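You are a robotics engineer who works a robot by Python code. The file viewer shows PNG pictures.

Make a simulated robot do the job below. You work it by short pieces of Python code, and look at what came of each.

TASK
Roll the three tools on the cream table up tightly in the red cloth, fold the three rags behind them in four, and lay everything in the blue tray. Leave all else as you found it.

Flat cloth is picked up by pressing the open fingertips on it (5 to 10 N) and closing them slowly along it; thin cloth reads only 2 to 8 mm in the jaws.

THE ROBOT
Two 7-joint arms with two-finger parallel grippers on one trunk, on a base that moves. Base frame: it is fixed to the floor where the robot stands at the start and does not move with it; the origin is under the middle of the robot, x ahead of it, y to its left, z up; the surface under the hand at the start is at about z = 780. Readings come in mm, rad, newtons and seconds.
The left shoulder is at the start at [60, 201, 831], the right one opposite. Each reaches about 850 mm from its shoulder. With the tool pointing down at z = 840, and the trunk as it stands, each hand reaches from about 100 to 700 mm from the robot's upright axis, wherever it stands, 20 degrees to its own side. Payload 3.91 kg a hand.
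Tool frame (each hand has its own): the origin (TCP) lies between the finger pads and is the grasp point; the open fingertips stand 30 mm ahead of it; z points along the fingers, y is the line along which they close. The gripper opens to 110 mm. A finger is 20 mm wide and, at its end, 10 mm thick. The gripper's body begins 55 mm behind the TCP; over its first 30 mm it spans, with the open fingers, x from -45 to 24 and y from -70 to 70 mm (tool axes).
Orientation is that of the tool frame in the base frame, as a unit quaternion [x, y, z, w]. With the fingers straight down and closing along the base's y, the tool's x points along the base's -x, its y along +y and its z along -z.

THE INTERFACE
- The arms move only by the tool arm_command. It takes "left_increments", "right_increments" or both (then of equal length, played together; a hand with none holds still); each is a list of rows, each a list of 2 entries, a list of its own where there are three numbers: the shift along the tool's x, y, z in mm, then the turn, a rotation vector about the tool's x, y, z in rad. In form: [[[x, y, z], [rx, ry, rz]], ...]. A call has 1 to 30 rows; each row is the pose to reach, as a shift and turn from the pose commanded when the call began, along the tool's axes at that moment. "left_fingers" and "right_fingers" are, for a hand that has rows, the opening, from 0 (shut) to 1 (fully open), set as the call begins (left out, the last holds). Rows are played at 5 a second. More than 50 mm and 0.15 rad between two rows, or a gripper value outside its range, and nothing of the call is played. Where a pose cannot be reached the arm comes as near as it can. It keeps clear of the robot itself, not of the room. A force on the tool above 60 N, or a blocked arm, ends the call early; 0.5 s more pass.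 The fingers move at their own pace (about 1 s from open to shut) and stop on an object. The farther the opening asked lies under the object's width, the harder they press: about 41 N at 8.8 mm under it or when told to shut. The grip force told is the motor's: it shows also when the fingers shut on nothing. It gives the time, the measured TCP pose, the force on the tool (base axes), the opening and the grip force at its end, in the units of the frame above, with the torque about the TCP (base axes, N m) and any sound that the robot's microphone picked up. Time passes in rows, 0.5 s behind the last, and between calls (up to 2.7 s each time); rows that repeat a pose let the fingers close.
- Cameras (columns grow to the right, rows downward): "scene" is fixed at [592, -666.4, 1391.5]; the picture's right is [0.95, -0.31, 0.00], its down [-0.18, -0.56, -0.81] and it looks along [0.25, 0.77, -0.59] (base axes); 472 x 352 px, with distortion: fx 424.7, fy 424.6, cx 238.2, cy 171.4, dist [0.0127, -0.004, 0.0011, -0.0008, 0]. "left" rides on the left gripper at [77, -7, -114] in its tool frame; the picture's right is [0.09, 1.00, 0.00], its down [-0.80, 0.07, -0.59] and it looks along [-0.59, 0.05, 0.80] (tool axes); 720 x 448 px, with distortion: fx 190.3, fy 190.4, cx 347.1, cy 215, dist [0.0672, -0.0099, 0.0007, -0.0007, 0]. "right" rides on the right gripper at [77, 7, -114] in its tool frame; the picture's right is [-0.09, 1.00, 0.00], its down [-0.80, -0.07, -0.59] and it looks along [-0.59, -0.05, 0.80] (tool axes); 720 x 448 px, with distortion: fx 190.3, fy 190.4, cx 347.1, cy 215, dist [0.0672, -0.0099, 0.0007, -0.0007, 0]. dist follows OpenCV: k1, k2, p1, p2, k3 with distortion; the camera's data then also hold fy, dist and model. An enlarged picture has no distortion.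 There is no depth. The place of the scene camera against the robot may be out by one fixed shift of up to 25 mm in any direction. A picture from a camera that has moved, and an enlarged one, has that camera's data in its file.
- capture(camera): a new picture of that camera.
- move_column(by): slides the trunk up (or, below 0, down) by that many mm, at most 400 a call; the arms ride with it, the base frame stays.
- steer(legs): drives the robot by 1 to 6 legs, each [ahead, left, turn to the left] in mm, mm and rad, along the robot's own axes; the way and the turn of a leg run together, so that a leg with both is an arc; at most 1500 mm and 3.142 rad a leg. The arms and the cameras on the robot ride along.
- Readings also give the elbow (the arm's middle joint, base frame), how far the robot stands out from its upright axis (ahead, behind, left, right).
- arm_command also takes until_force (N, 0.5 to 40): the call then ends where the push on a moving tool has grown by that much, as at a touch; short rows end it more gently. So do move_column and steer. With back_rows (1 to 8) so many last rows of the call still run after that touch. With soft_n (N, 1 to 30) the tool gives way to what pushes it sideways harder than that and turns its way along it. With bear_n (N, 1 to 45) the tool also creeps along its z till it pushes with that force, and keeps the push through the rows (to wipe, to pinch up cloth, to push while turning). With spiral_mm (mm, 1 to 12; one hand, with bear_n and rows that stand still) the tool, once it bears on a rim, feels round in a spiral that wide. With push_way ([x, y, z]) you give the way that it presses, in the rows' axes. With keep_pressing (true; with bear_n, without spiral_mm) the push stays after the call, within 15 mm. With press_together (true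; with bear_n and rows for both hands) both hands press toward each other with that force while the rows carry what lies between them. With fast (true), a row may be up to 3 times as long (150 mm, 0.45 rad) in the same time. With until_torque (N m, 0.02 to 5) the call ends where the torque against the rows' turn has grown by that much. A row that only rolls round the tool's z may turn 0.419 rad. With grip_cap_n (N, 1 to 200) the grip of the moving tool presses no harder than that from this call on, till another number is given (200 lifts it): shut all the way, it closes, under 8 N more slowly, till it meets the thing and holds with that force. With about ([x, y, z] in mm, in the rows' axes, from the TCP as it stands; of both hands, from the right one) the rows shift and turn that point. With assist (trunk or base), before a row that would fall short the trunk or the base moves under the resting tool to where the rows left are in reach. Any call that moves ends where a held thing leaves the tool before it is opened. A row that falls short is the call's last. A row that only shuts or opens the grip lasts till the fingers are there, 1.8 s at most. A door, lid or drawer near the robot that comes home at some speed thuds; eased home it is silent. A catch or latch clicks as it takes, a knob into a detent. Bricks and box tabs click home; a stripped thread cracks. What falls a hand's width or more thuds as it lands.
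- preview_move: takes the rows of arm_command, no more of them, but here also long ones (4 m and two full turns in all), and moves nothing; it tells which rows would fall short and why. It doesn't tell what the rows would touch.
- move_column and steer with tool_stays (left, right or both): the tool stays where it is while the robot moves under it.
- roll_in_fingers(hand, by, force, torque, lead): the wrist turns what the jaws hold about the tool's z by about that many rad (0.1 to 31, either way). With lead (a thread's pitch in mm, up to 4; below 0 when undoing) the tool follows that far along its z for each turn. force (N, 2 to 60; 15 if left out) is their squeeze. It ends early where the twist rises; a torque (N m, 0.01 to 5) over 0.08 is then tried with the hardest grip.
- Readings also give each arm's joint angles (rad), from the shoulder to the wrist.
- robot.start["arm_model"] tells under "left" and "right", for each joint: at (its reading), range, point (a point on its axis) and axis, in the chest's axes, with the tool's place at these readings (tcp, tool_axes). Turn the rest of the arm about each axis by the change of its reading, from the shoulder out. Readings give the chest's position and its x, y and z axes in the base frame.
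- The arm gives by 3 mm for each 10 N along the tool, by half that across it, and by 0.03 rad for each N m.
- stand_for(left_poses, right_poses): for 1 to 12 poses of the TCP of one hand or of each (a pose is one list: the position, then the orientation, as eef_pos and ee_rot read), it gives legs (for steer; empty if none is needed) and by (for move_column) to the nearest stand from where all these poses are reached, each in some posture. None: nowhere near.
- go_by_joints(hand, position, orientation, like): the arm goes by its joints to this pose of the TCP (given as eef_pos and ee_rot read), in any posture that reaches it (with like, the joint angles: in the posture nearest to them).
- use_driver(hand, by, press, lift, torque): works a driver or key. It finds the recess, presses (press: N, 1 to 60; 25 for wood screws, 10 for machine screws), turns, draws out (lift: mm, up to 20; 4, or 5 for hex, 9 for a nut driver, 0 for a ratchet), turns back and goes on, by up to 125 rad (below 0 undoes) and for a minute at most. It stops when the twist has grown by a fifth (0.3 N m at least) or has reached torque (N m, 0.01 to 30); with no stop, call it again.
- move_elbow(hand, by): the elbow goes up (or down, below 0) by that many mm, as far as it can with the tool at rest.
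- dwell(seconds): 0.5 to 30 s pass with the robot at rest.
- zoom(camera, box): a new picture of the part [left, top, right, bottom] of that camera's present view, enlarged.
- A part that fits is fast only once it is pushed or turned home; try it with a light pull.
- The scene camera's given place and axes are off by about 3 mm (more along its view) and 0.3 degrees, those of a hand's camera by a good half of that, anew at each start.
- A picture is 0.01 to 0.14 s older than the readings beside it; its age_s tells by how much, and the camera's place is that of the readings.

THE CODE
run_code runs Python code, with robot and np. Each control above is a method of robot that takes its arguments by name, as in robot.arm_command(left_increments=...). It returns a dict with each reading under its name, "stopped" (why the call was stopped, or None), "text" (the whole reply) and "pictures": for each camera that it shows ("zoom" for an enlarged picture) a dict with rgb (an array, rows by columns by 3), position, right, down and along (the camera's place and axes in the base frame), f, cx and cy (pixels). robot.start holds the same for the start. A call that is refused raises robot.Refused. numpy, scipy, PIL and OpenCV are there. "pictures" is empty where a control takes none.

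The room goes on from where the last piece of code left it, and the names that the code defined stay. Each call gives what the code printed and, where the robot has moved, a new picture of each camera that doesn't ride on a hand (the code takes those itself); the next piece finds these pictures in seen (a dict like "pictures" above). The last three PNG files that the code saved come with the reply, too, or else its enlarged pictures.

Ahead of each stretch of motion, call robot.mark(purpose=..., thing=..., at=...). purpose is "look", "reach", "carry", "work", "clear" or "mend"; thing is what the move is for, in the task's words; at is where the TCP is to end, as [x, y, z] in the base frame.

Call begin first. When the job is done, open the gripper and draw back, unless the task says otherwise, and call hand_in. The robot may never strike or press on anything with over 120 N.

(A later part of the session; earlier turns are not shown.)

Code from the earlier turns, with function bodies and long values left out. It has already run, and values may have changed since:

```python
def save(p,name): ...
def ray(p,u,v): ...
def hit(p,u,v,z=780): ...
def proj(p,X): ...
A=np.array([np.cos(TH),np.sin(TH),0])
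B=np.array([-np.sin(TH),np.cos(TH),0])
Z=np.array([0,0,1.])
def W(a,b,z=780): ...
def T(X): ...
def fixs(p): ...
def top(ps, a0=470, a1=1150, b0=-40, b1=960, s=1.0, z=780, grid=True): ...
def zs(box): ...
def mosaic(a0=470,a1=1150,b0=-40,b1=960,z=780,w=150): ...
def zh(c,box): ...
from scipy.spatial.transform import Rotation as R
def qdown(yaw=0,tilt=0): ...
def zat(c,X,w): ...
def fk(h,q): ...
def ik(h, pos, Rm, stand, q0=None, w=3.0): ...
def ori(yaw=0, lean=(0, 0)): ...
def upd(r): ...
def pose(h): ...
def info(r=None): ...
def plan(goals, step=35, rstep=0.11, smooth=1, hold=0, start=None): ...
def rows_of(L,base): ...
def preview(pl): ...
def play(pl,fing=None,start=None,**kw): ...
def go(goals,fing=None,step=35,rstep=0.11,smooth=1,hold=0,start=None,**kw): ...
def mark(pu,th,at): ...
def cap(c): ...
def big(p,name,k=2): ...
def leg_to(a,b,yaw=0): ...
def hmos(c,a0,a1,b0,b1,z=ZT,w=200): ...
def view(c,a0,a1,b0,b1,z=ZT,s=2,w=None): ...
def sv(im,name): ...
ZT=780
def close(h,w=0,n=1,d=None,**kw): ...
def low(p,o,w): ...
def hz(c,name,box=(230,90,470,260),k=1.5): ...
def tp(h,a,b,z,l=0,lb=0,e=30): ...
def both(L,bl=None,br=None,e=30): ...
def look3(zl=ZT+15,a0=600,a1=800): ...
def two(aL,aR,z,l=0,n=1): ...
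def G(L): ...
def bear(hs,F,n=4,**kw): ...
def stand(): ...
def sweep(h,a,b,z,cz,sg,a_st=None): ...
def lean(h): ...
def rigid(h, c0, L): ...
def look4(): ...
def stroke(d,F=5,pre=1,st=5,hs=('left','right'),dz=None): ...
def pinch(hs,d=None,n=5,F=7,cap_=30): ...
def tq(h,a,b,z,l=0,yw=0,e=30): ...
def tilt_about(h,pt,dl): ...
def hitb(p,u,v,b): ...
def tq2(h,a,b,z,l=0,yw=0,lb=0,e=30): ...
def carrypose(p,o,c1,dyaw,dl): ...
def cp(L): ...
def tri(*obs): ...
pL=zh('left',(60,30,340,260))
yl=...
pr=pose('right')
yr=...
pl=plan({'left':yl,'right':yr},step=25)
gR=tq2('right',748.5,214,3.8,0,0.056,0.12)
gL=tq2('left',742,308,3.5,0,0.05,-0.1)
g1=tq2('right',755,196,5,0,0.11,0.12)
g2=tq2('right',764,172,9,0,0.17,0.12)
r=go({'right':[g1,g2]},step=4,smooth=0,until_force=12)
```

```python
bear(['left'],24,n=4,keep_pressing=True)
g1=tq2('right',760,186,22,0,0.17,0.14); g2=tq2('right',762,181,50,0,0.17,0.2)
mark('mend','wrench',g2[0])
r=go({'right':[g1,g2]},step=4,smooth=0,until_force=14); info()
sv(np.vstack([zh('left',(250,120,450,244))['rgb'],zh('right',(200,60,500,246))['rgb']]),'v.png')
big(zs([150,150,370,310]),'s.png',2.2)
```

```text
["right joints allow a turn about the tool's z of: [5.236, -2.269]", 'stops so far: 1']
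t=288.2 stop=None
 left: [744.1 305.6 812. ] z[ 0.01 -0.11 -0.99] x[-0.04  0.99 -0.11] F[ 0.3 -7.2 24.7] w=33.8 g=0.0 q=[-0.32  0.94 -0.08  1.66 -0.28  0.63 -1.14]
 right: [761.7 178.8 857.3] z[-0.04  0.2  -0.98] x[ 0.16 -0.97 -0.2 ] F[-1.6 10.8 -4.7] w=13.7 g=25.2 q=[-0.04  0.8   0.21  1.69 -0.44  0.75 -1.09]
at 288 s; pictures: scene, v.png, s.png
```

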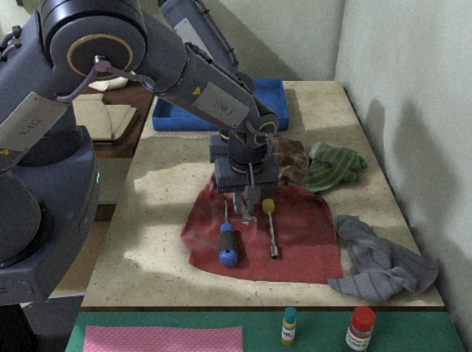

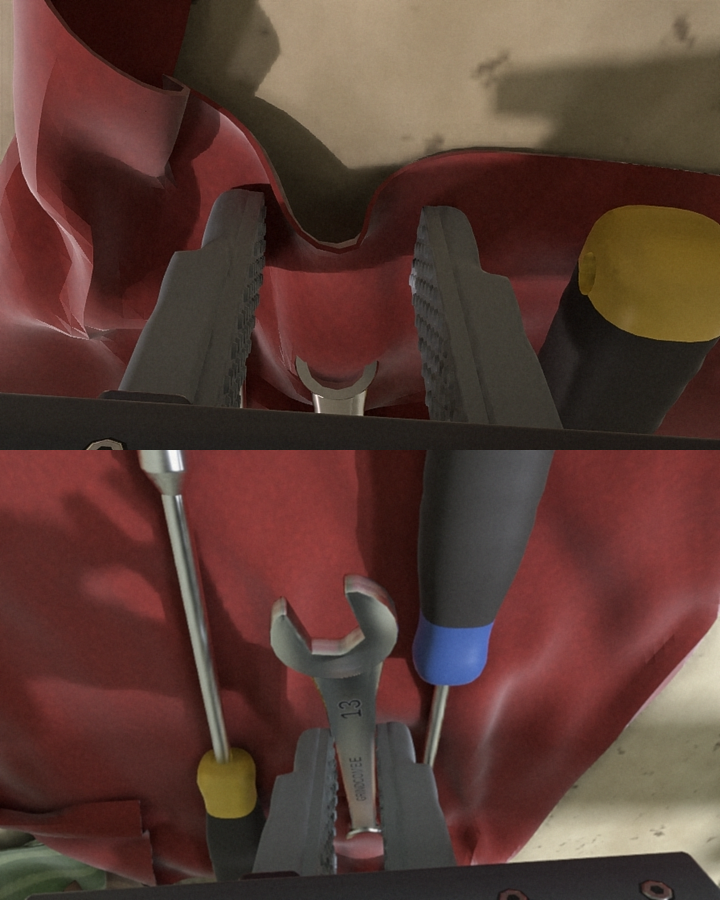

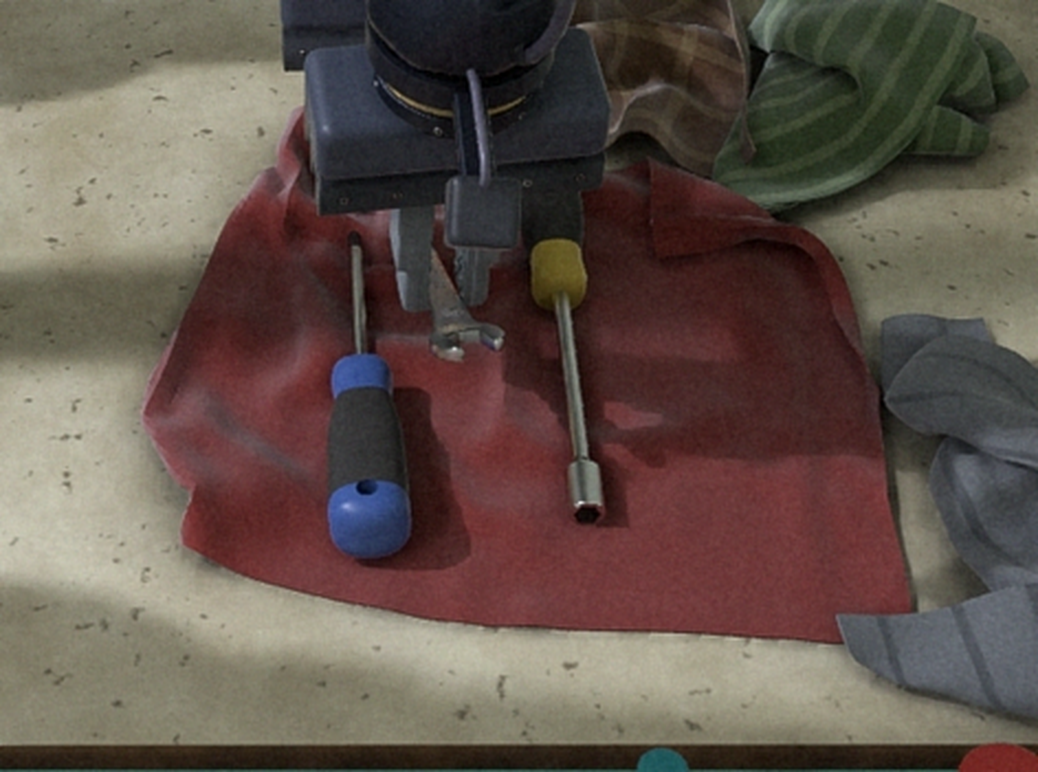

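```python
sv(np.vstack([zh('left',(310,190,380,235))['rgb'],zh('right',(315,195,385,240))['rgb']]),'v.png')
```

```text
at 288 s; pictures: v.png
```

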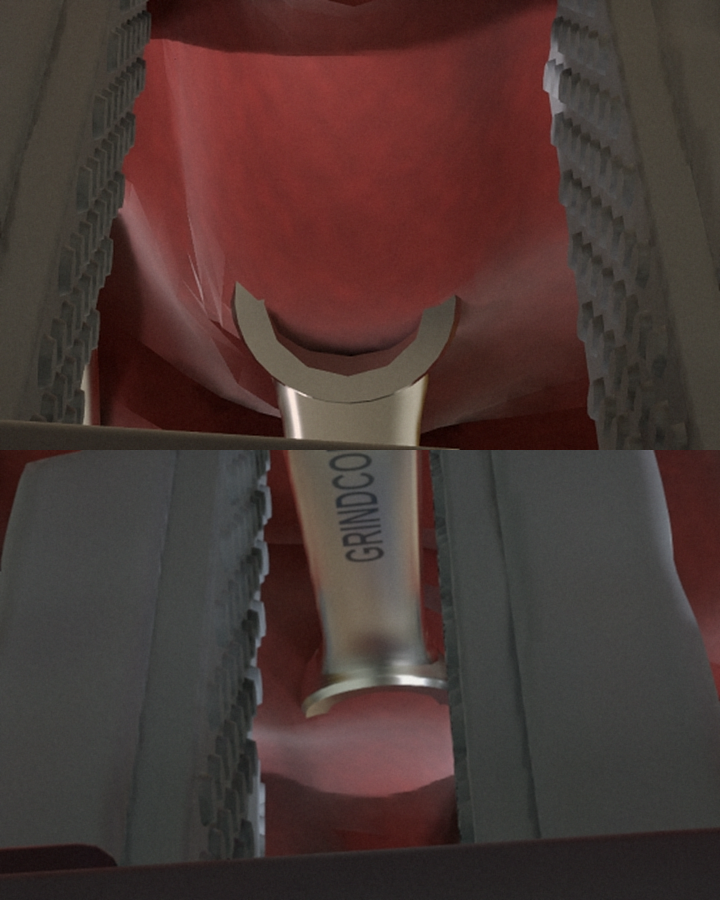

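```python
g1=tq2('right',759,194,36,0,0.17,0.42); g2=tq2('right',759,192,52,0,0.17,0.62)
pl=plan({'right':[g1,g2]},step=5,rstep=0.04,smooth=0)
print(preview(pl)['text'][:200])
mark('mend','wrench',g2[0])
r=play(pl,fing={'right':0},until_force=22,grip_cap_n=200); info()
sv(np.vstack([zh('left',(250,120,450,244))['rgb'],zh('right',(200,60,500,246))['rgb']]),'v.png')
big(zs([150,150,370,310]),'s.png',2.2)
```

```text
preview: every row is in reach
every row is in reach
["right joints allow a turn about the tool's z of: [5.411, -2.094]", 'stops so far: 1']
t=291.0 stop=None
 left: [744.  305.9 812. ] z[ 0.01 -0.11 -0.99] x[-0.04  0.99 -0.11] F[ 0.2 -5.6 24.7] w=34.0 g=0.0 q=[-0.32  0.94 -0.08  1.66 -0.28  0.63 -1.14]
 right: [763.6 170.9 857.7] z[-0.09  0.57 -0.82] x[ 0.14 -0.81 -0.58] F[-1.3  4.9 -2.1] w=13.4 g=40.4 q=[ 0.39  0.86  0.52  1.71 -0.21  0.68 -1.48]
at 292 s; pictures: scene, v.png, s.png
```

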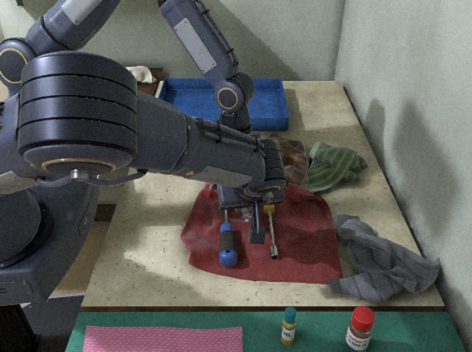

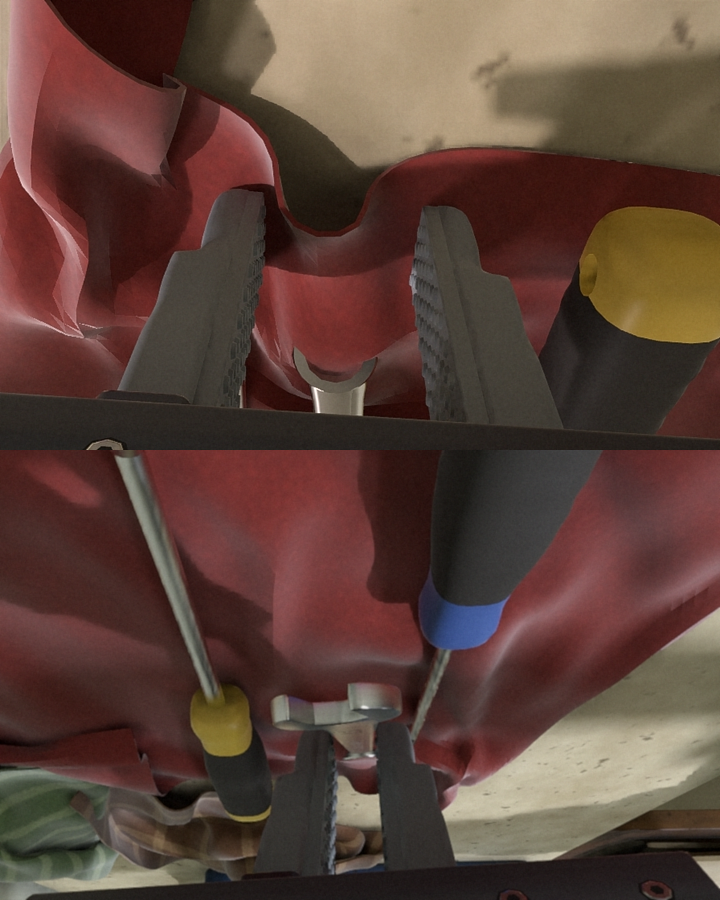

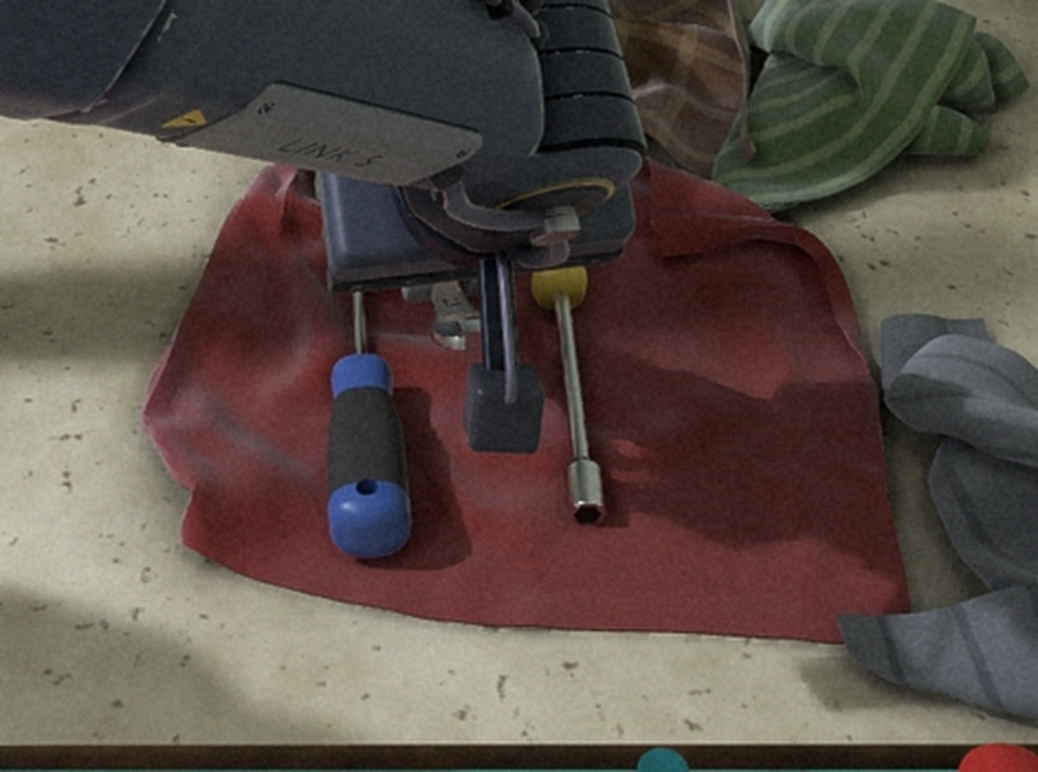

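```python
bear(['left'],38,n=4,keep_pressing=True)
p,o=pose('right'); d=0.14*A-0.92*B+0.37*Z
mark('mend','wrench',p+24*d)
r=go({'right':[(p+24*d,o)]},step=3,smooth=0,until_force=20); info()
sv(np.vstack([zh('left',(250,120,450,244))['rgb'],zh('right',(270,140,430,240))['rgb']]),'v.png')
big(zs([150,150,370,310]),'s.png',2.2)
```

```text
STOPPED stopped in row 9 (right hand): the force on the tool changed by as much as was asked; the commanded pose now lies on the row's line, as far along as the tool got
["right joints allow a turn about the tool's z of: [5.411, -2.094]", 'stops so far: 1', "stopped in row 9 (right hand): the force on the tool changed by as much as was asked; the commanded pose now lies on the row's line, as far along as the tool got"]
t=297.9 stop=stopped in row 9 (right hand): the force on the tool changed by as much as was asked; the commanded pose now lies on the row's line, as far along as the tool got
 left: [746.2 299.5 812. ] z[ 0.01 -0.12 -0.99] x[-0.04  0.99 -0.12] F[  1.5 -14.8  38.8] w=33.8 g=0.0 q=[-0.32  0.95 -0.07  1.64 -0.27  0.63 -1.14]
 right: [763.4 160.  861. ] z[-0.1   0.59 -0.8 ] x[ 0.14 -0.79 -0.59] F[-1.3 10.  -4.8] w=13.4 g=41.3 q=[ 0.44  0.86  0.55  1.71 -0.19  0.71 -1.52]
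at 298 s; pictures: scene, v.png, s.png
```

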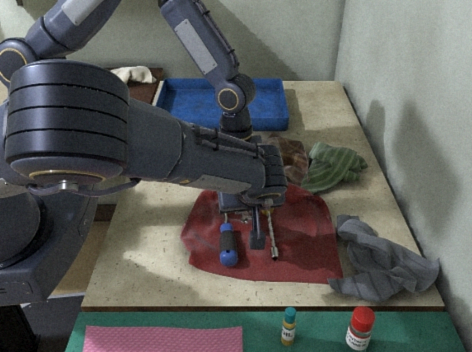

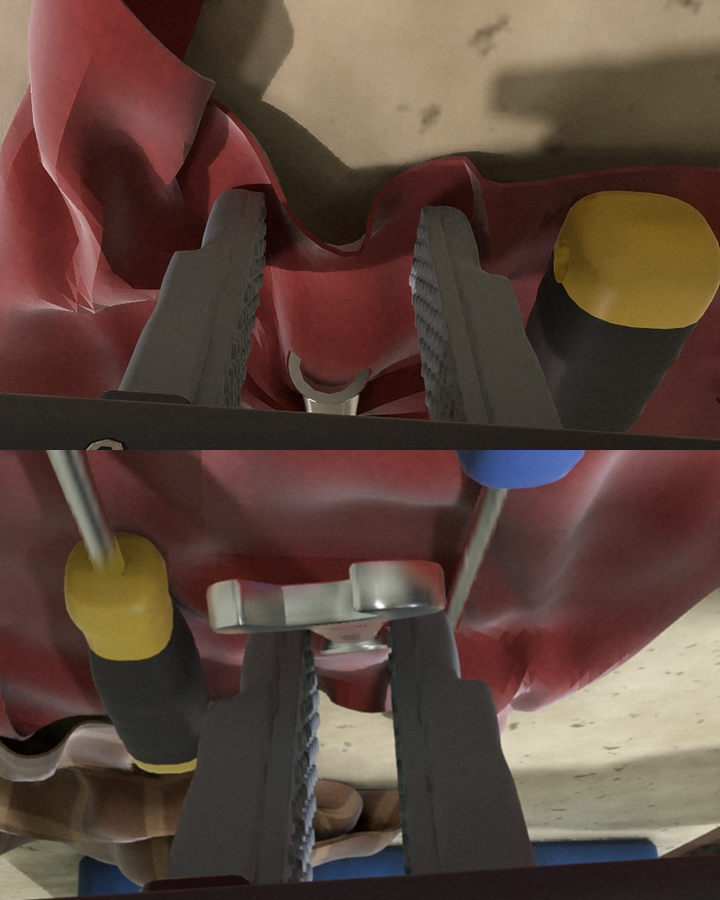

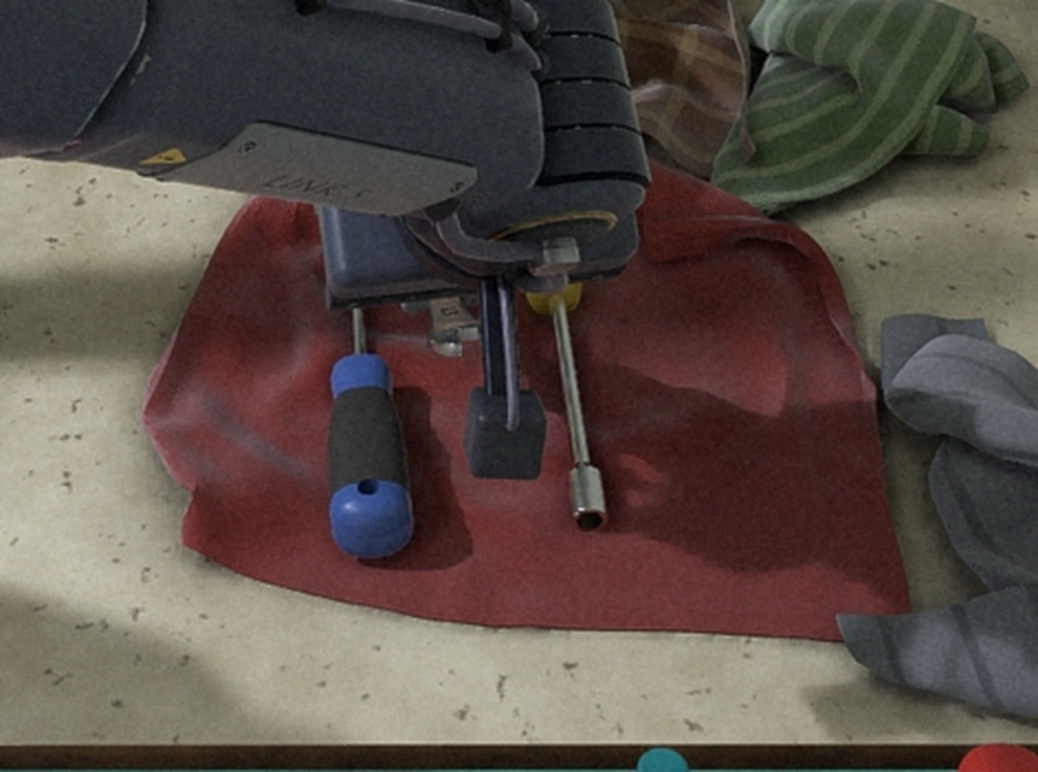

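```python
p,o=pose('right')
w1=p+19*B-3*A-5*Z; w2=w1+26*Z+4*B
mark('mend','wrench',w2)
r=go({'right':[(w1,o),(w2,o)]},step=4,smooth=0,hold=1); info()
sv(np.vstack([zh('left',(250,120,450,244))['rgb'],zh('right',(270,140,430,240))['rgb']]),'v.png')
big(zs([150,150,370,310]),'s.png',2.2)
```

```text
["right joints allow a turn about the tool's z of: [5.411, -2.269]", 'stops so far: 1']
t=300.6 stop=None
 left: [746.1 303.5 811.9] z[ 0.01 -0.11 -0.99] x[-0.05  0.99 -0.11] F[ 0.6 -7.9 40.5] w=34.0 g=0.0 q=[-0.33  0.95 -0.08  1.64 -0.28  0.64 -1.13]
 right: [761.9 181.2 882.4] z[-0.09  0.57 -0.82] x[ 0.14 -0.81 -0.57] F[-0.2  3.3 -3.8] w=13.4 g=40.7 q=[ 0.36  0.82  0.54  1.71 -0.19  0.71 -1.44]
at 301 s; pictures: scene, v.png, s.png
```

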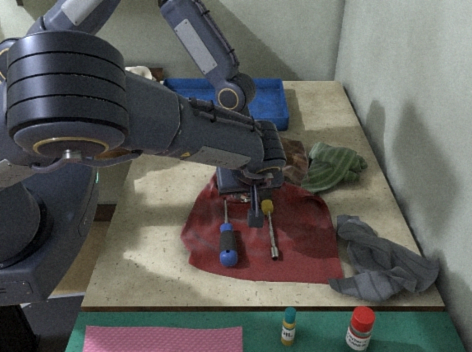

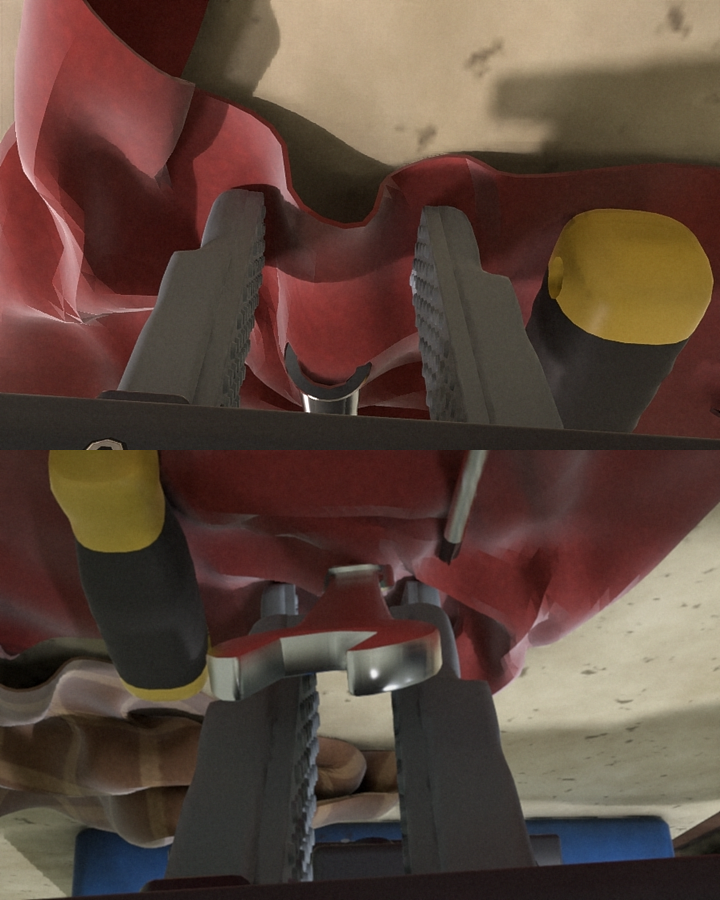

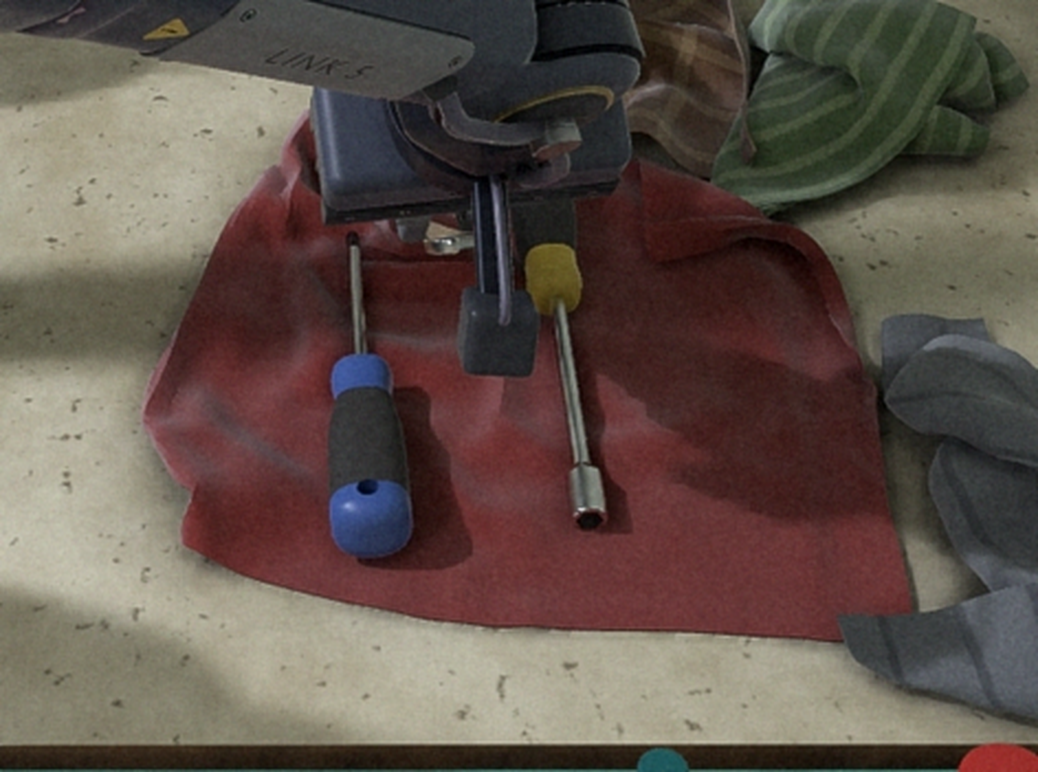

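```python
pL=zh('left',(250,120,450,244)); pR=zh('right',(270,140,430,240))
ring,e=tri((pL,330,368),(pR,358,122)); print(ring,e)
p,o=pose('right'); tip=p+o.apply([0,0,27]); print(np.round(T(tip),1))
Xr=W(ring[0],ring[1],ZT+ring[2]); u=tip-Xr; print(np.linalg.norm(u)); u/=np.linalg.norm(u); print(u@A,u@B,u[2])
def twist(angs,pull):
    L=[]
    for an,d in zip(angs,pull):
        Rr=R.from_rotvec(an*u); L.append((tip+Rr.apply(p-tip)+d*u,Rr*o))
    return L
for s in (1,-1):
    L=twist(s*np.linspace(0.13,1.56,12),np.linspace(1,8,12)); print(s,preview({'right':L})['text'][:300], np.round(T(L[-1][0]+L[-1][1].apply([77,7,-114]))))
```

```text
[746.2 268.7  13.5] [0.6 0.6]
[759.5 196.5 860.3]
99.25785227268172
0.1338470919607946 -0.727729245944006 0.6726775606272349
preview: every row is in reach
1 every row is in reach [825.  80. 962.]
preview: every row is in reach
-1 every row is in reach [737.  76. 976.]
at 301 s; pictures: scene, 981_zoom.png, 982_zoom.png
```

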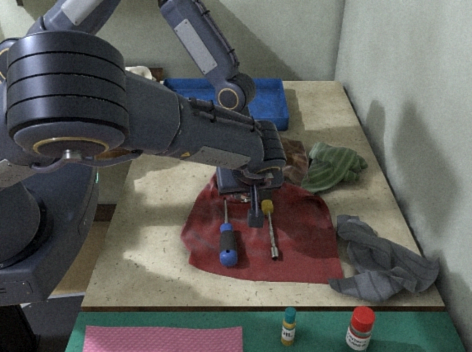

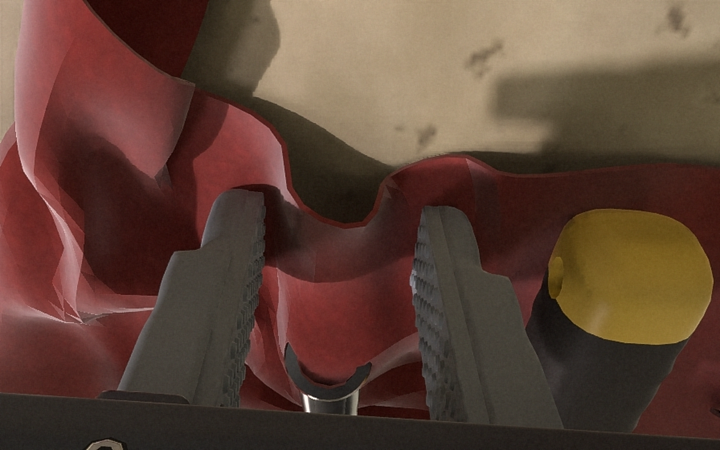

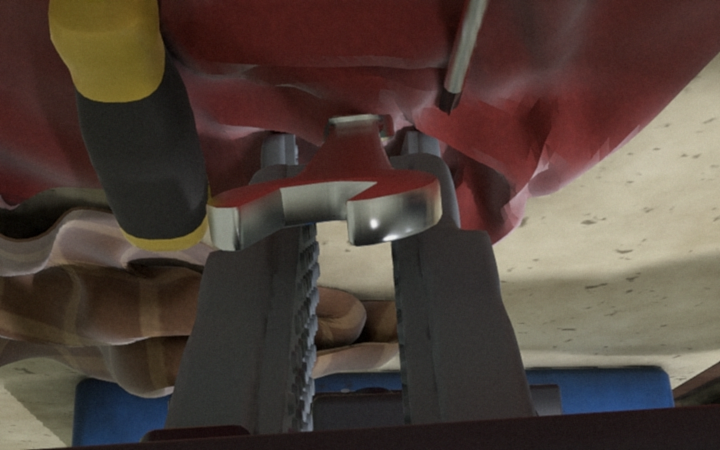

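```python
L=twist(-np.linspace(0.11,1.54,14),np.linspace(1,8,14))
mark('mend','wrench',L[-1][0])
r=play({'right':L},until_force=25); info()
sv(np.vstack([zh('left',(270,150,430,250))['rgb'],zh('right',(270,130,430,230))['rgb']]),'v.png')
big(zs([150,150,370,310]),'s.png',2.2)
```

```text
["right joints allow a turn about the tool's z of: [3.84, -3.491]", 'stops so far: 1']
t=303.9 stop=None
 left: [746.  303.3 812. ] z[ 0.01 -0.11 -0.99] x[-0.05  0.99 -0.11] F[ 0.6 -6.8 40.3] w=33.6 g=0.1 q=[-0.32  0.95 -0.08  1.65 -0.28  0.63 -1.14]
 right: [770.1 174.1 883.9] z[-0.34  0.66 -0.67] x[-0.93 -0.35  0.13] F[-3.1  0.3 -8.2] w=13.4 g=41.3 q=[ 0.22  0.91  0.25  1.46  0.26  1.1  -0.33]
at 304 s; pictures: scene, v.png, s.png
```

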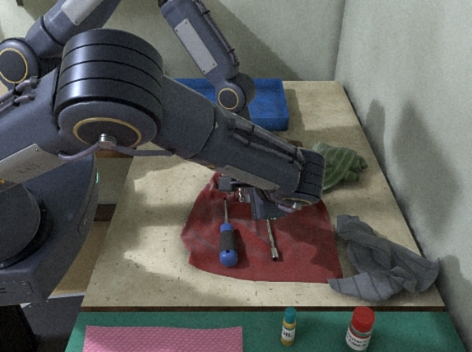

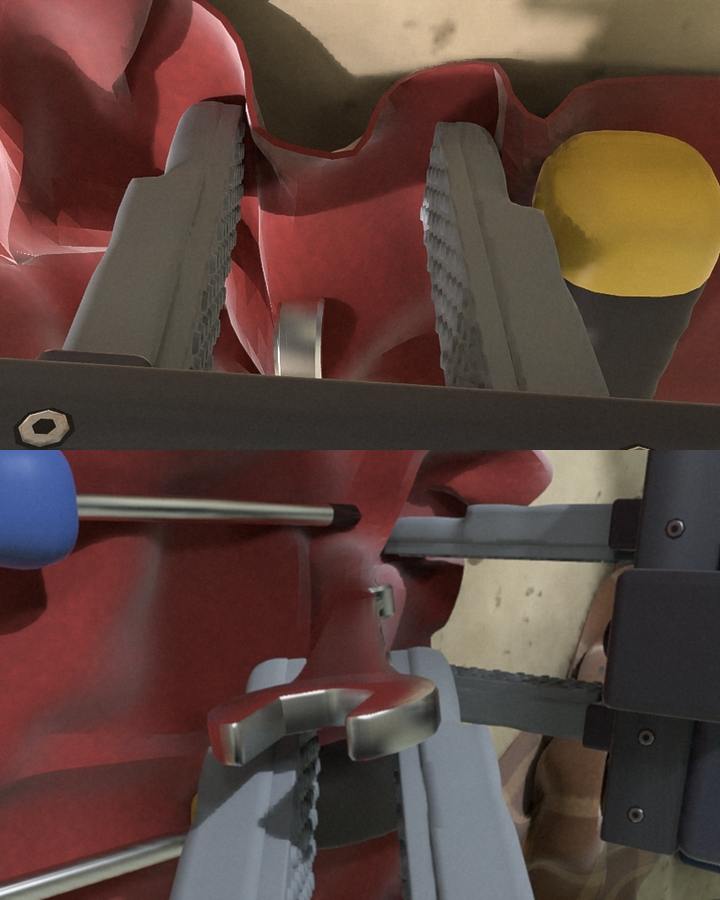

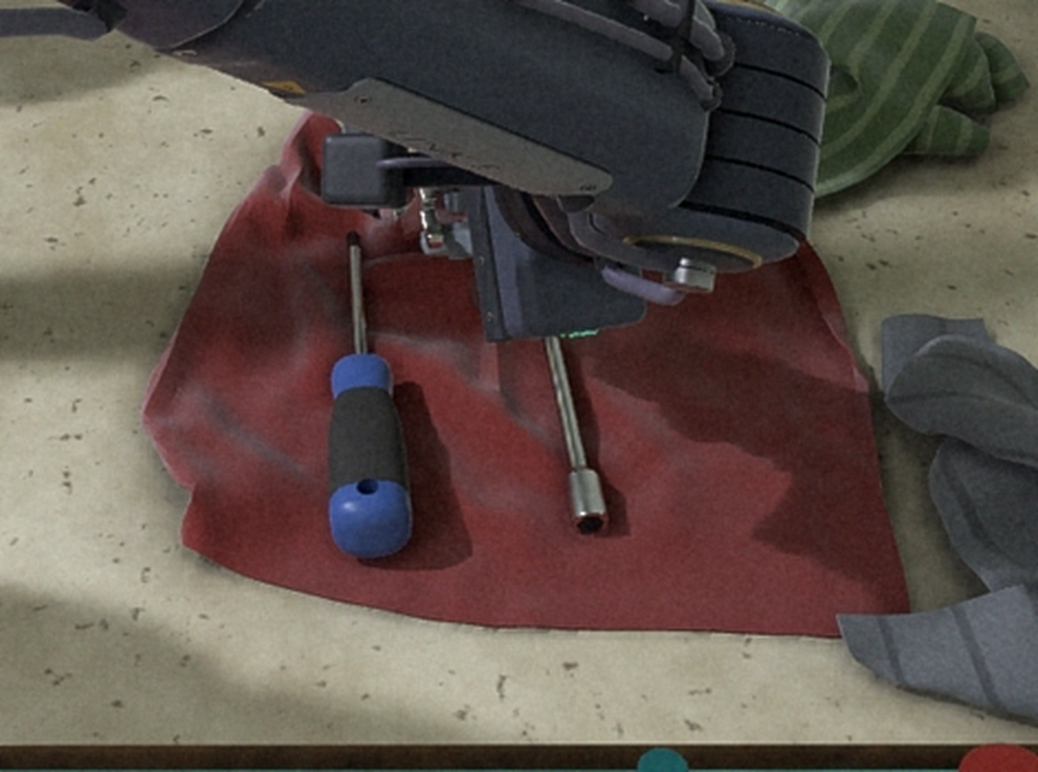

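```python
sv(np.vstack([zh('left',(305,195,375,240))['rgb'],zh('right',(320,145,385,186))['rgb']]),'v.png')
big(zs([215,170,265,215]),'s.png',2)
```

```text
at 304 s; pictures: v.png, s.png
```

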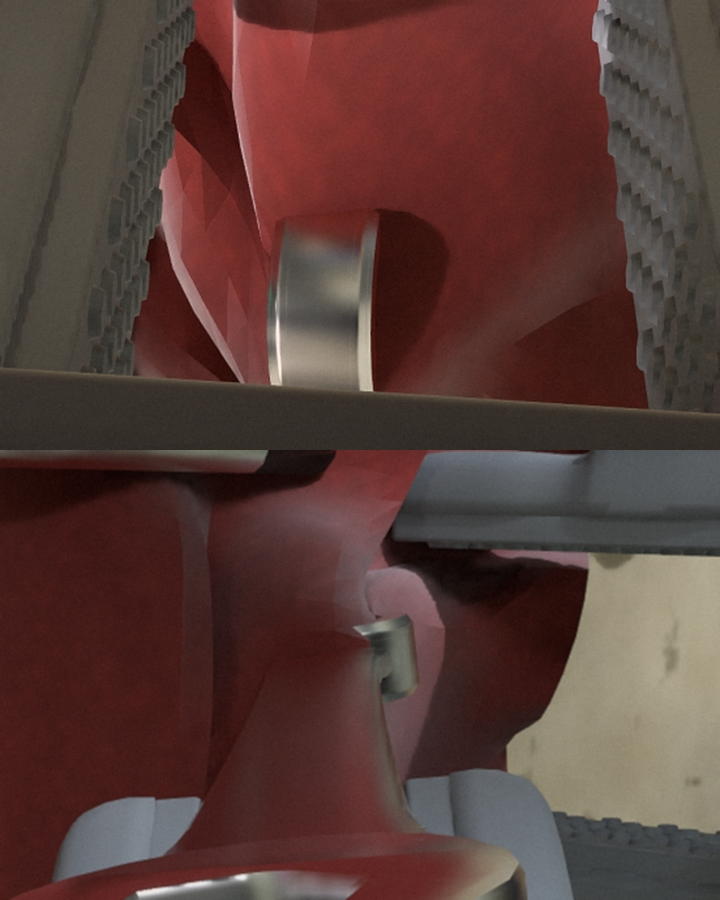

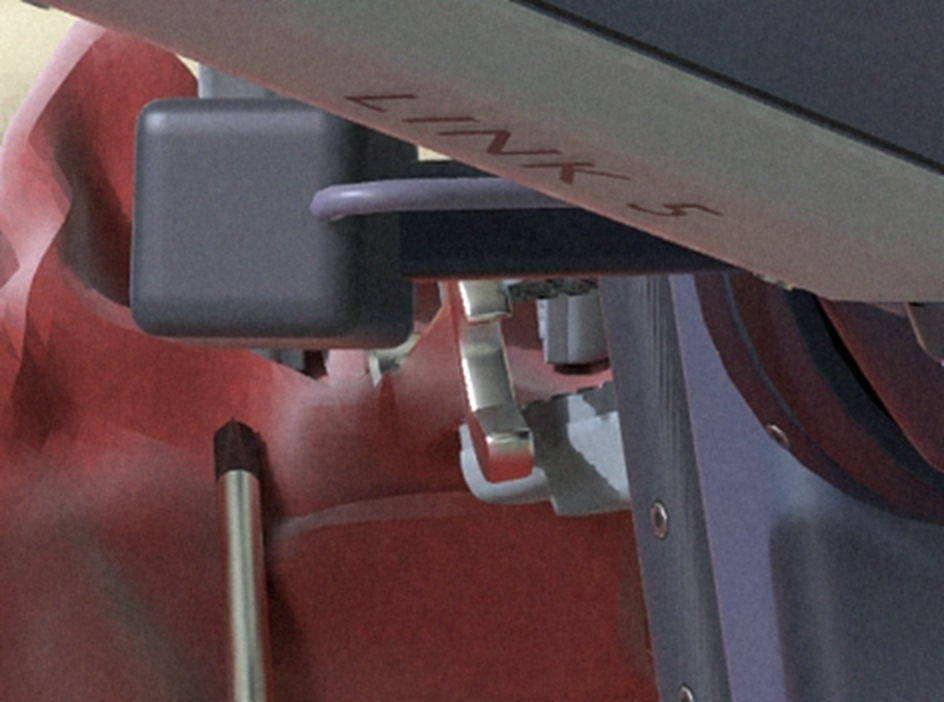

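```python
bear(['left'],8,n=3,keep_pressing=True)
g1=tq2('right',759,196,68,0,0.17,0.55); g2=tq2('right',760,192,35,0,0.17,0.4); g3=tq2('right',760,189,8,0,0.17,0.25)
pl=plan({'right':[g1,g2,g3]},step=10,rstep=0.12,smooth=1)
print(preview(pl)['text'][:200],len(pl['right']))
mark('mend','wrench',g3[0])
r=play(pl); info()
sv(np.vstack([zh('left',(250,120,450,244))['rgb'],zh('right',(200,60,500,246))['rgb']]),'v.png')
big(zs([150,150,370,310]),'s.png',2.2)
```

```text
preview: every row is in reach
every row is in reach 22
["right joints allow a turn about the tool's z of: [5.236, -2.269]", 'stops so far: 1']
t=310.0 stop=None
 left: [742.6 308.8 812.1] z[ 0.01 -0.1  -0.99] x[-0.05  0.99 -0.1 ] F[-0.  -1.9  9. ] w=34.0 g=0.2 q=[-0.33  0.94 -0.09  1.66 -0.28  0.63 -1.13]
 right: [761.8 179.  817.5] z[-0.04  0.23 -0.97] x[ 0.16 -0.96 -0.24] F[ 0.3 -0.3 -0.5] w=13.2 g=41.0 q=[ 0.    0.89  0.2   1.7  -0.46  0.64 -1.12]
at 311 s; pictures: scene, v.png, s.png
```

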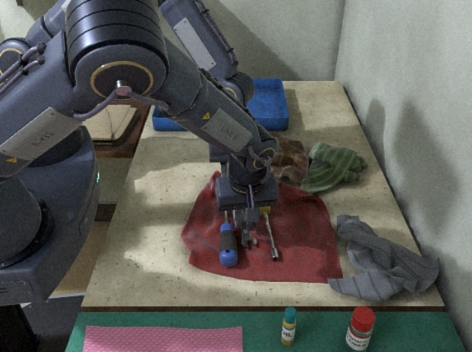

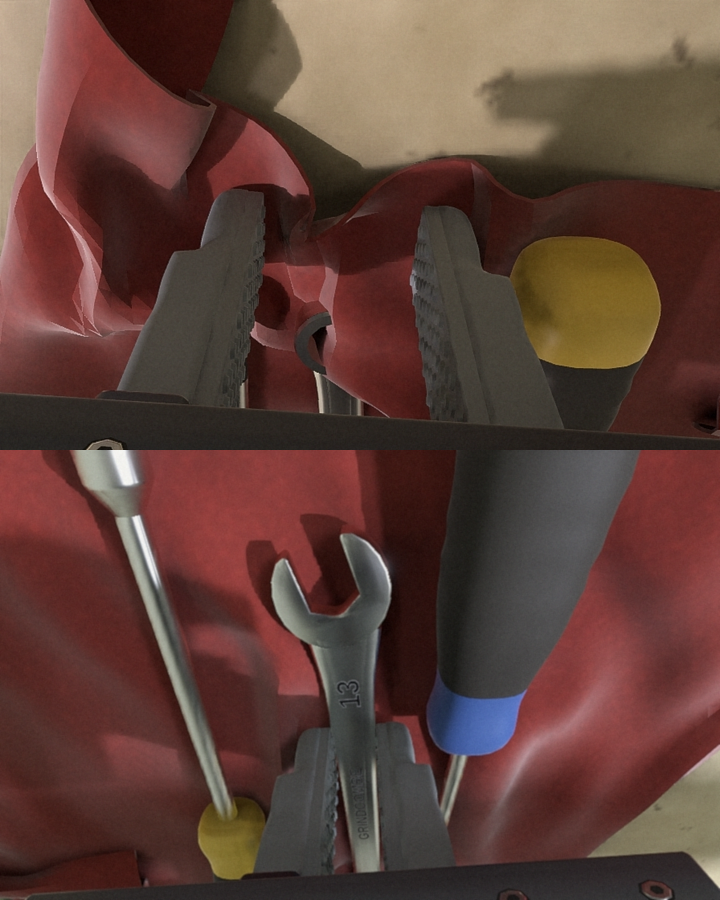

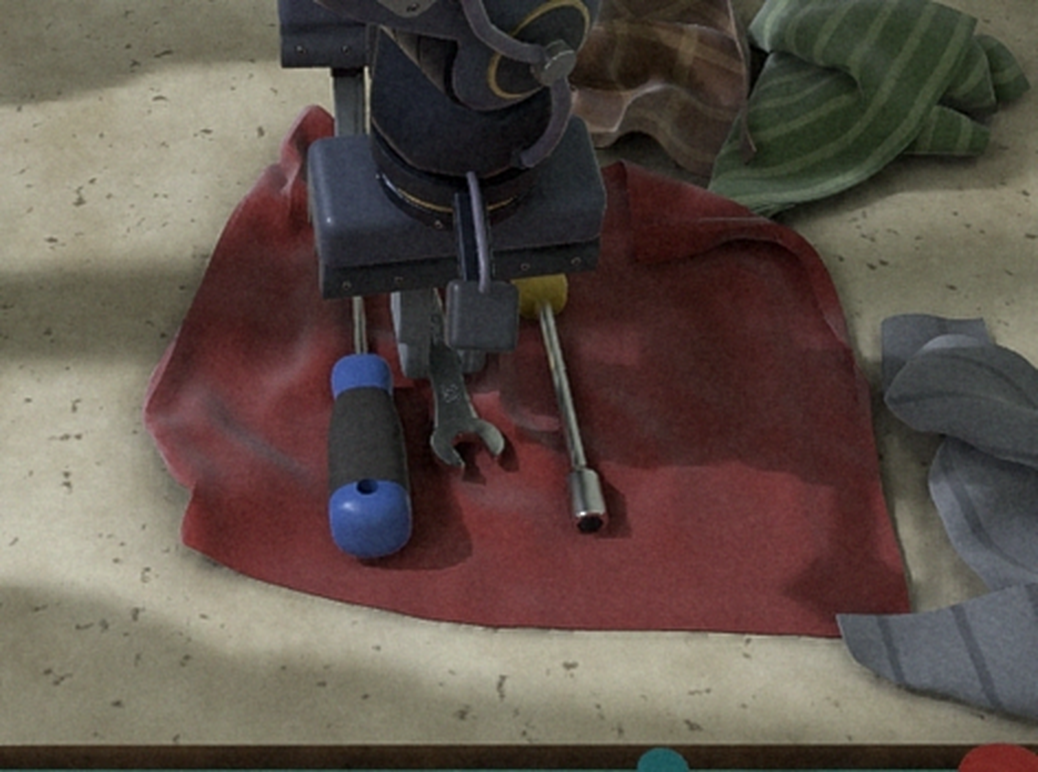

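```python
pr=pose('right')
yl=[tq2('left',742,306,30,0,0.08,-0.14),tq2('left',749,256,30,0,0.17,-0.3),tq2('left',750.5,245,8,0,0.17,-0.3)]
gr=tq2('right',760,188,15,0,0.17,0.3)
yr=[(pr[0],pr[1]),gr,gr]
pl=plan({'left':yl,'right':yr},step=15)
r=preview(pl); print(r['text'][:400])
if 'every row' in r['text']:
    mark('mend','wrench',yl[-1][0])
    play(pl,fing={'left':23}); info()
    sv(np.vstack([zh('left',(250,100,450,224))['rgb'],zh('right',(250,120,450,244))['rgb']]),'v.png')
```

```text
preview: every row is in reach
every row is in reach
["left joints allow a turn about the tool's z of: [2.618, -5.061]", "right joints allow a turn about the tool's z of: [5.236, -2.269]", 'stops so far: 1']
t=312.8 stop=None
 left: [748.5 255.  813.2] z[ 0.05 -0.29 -0.96] x[-0.16  0.94 -0.29] F[0.3 0.3 1.5] w=23.1 g=0.4 q=[-0.27  0.96  0.03  1.66 -0.16  0.52 -1.1 ]
 right: [761.1 179.4 823.1] z[-0.05  0.29 -0.96] x[ 0.16 -0.94 -0.3 ] F[ 0.2 -0.5 -1.9] w=13.2 g=40.5 q=[ 0.07  0.87  0.26  1.71 -0.42  0.64 -1.17]
at 313 s; pictures: scene, v.png
```

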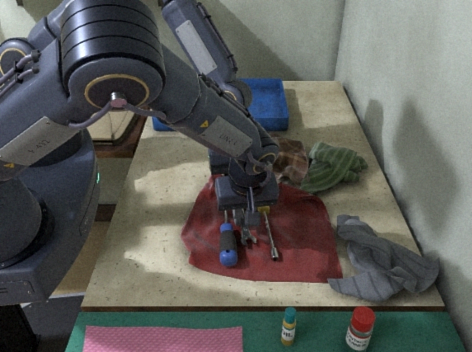

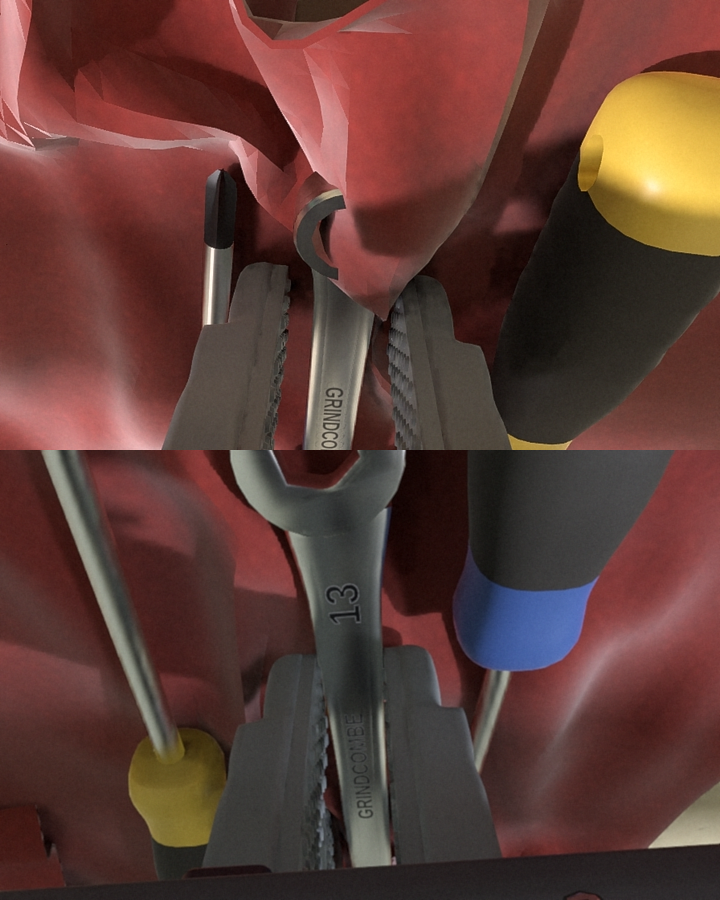

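```python
gl=tq2('left',750.5,240,7,0,0.17,-0.3)
go({'left':[gl]},step=10,smooth=0); close('left',0,2,grip_cap_n=30); info()
pl_,ol=pose('left'); pr_,or_=pose('right')
mark('mend','wrench',pl_+32*Z)
go({'left':[(pl_+32*Z,ol)],'right':[(pr_+27*Z,or_)]},step=6,smooth=0,hold=1); info()
sv(np.vstack([zh('left',(250,100,450,224))['rgb'],zh('right',(200,60,500,246))['rgb']]),'v.png')
big(zs([150,150,370,310]),'s.png',2.2)
```

```text
["left joints allow a turn about the tool's z of: [2.618, -5.061]", 'stops so far: 1']
t=315.4 stop=None
 left: [749.3 248.8 815.4] z[ 0.05 -0.29 -0.95] x[-0.16  0.94 -0.3 ] F[0.3 0.7 0. ] w=12.2 g=24.1 q=[-0.28  0.96  0.04  1.65 -0.16  0.53 -1.09]
 right: [761.1 179.4 823.3] z[-0.05  0.29 -0.95] x[ 0.16 -0.94 -0.3 ] F[-0.1 -0.6 -0.8] w=13.2 g=41.0 q=[ 0.07  0.87  0.26  1.71 -0.42  0.64 -1.18]
["left joints allow a turn about the tool's z of: [2.618, -5.061]", "right joints allow a turn about the tool's z of: [5.236, -2.269]", 'stops so far: 1']
t=317.0 stop=None
 left: [748.9 248.8 845.6] z[ 0.05 -0.29 -0.96] x[-0.16  0.94 -0.29] F[ 1.  -0.4 -5.5] w=12.2 g=24.3 q=[-0.3   0.9   0.04  1.66 -0.16  0.6  -1.07]
 right: [760.7 179.7 852.3] z[-0.05  0.3  -0.95] x[ 0.16 -0.94 -0.3 ] F[-0.5 -0.2  4.1] w=13.2 g=40.9 q=[ 0.07  0.81  0.29  1.71 -0.39  0.7  -1.17]
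at 317 s; pictures: scene, v.png, s.png
```

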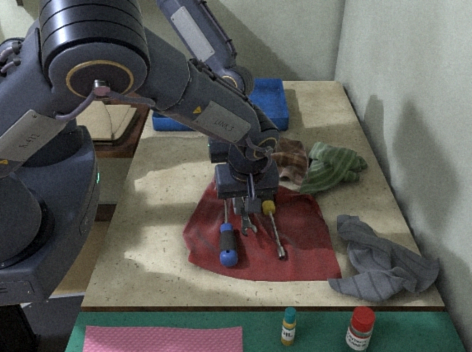

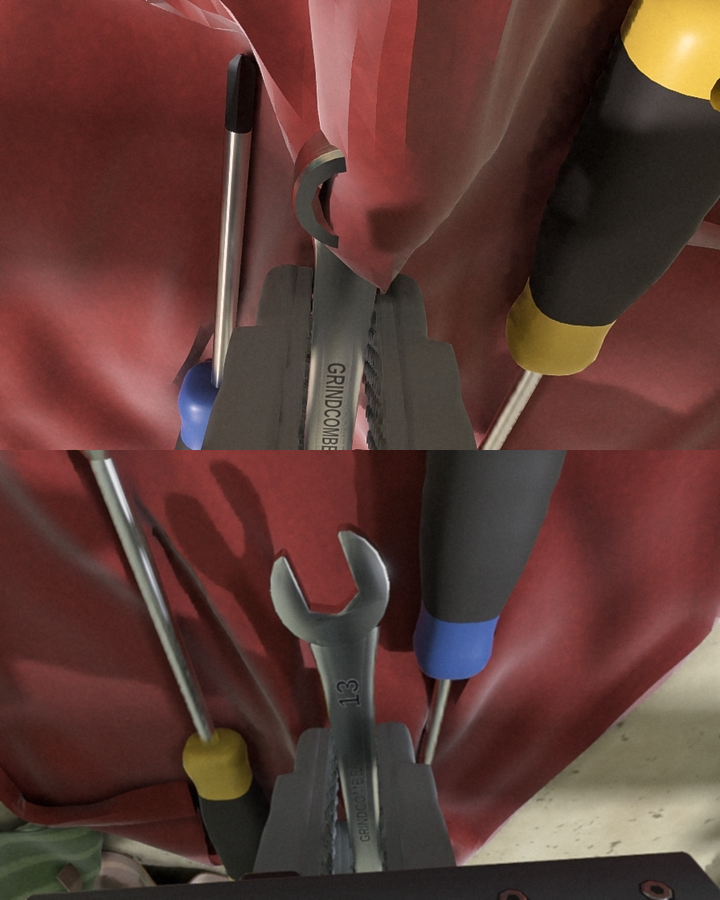

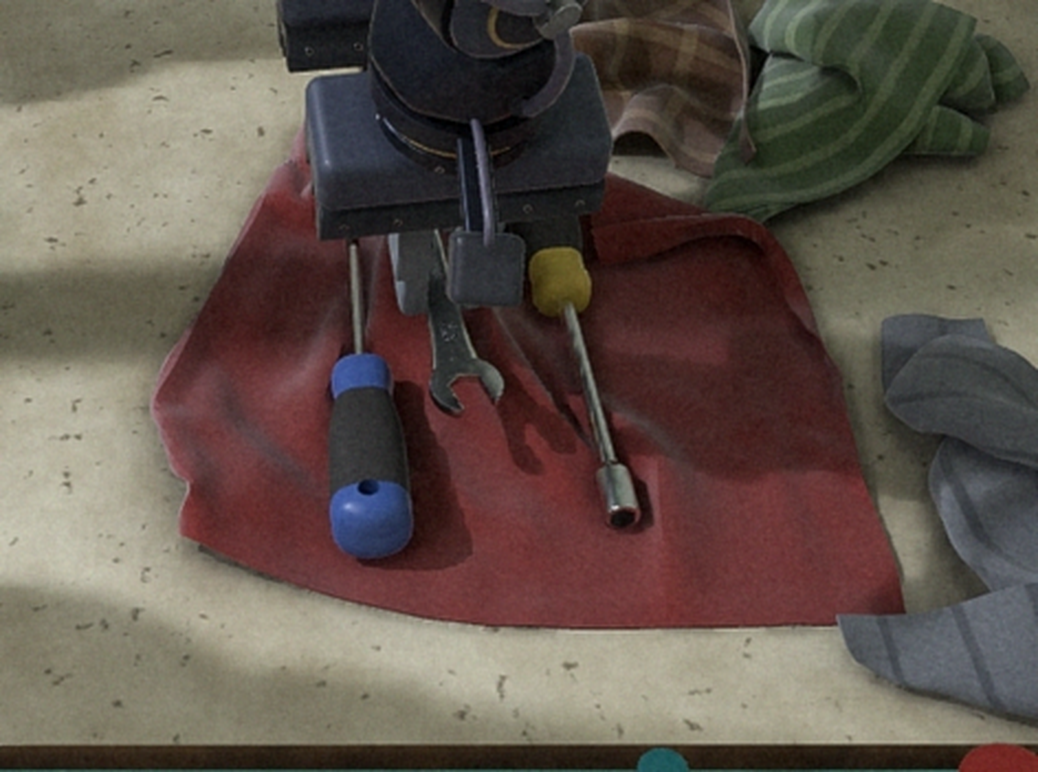

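```python
sv(np.vstack([zh('left',(315,132,395,190))['rgb'],zh('left',(170,20,530,244))['rgb']]),'v.png')
big(zh('right',(300,170,400,240)),'s.png',1.3)
```

```text
at 317 s; pictures: v.png, s.png
```

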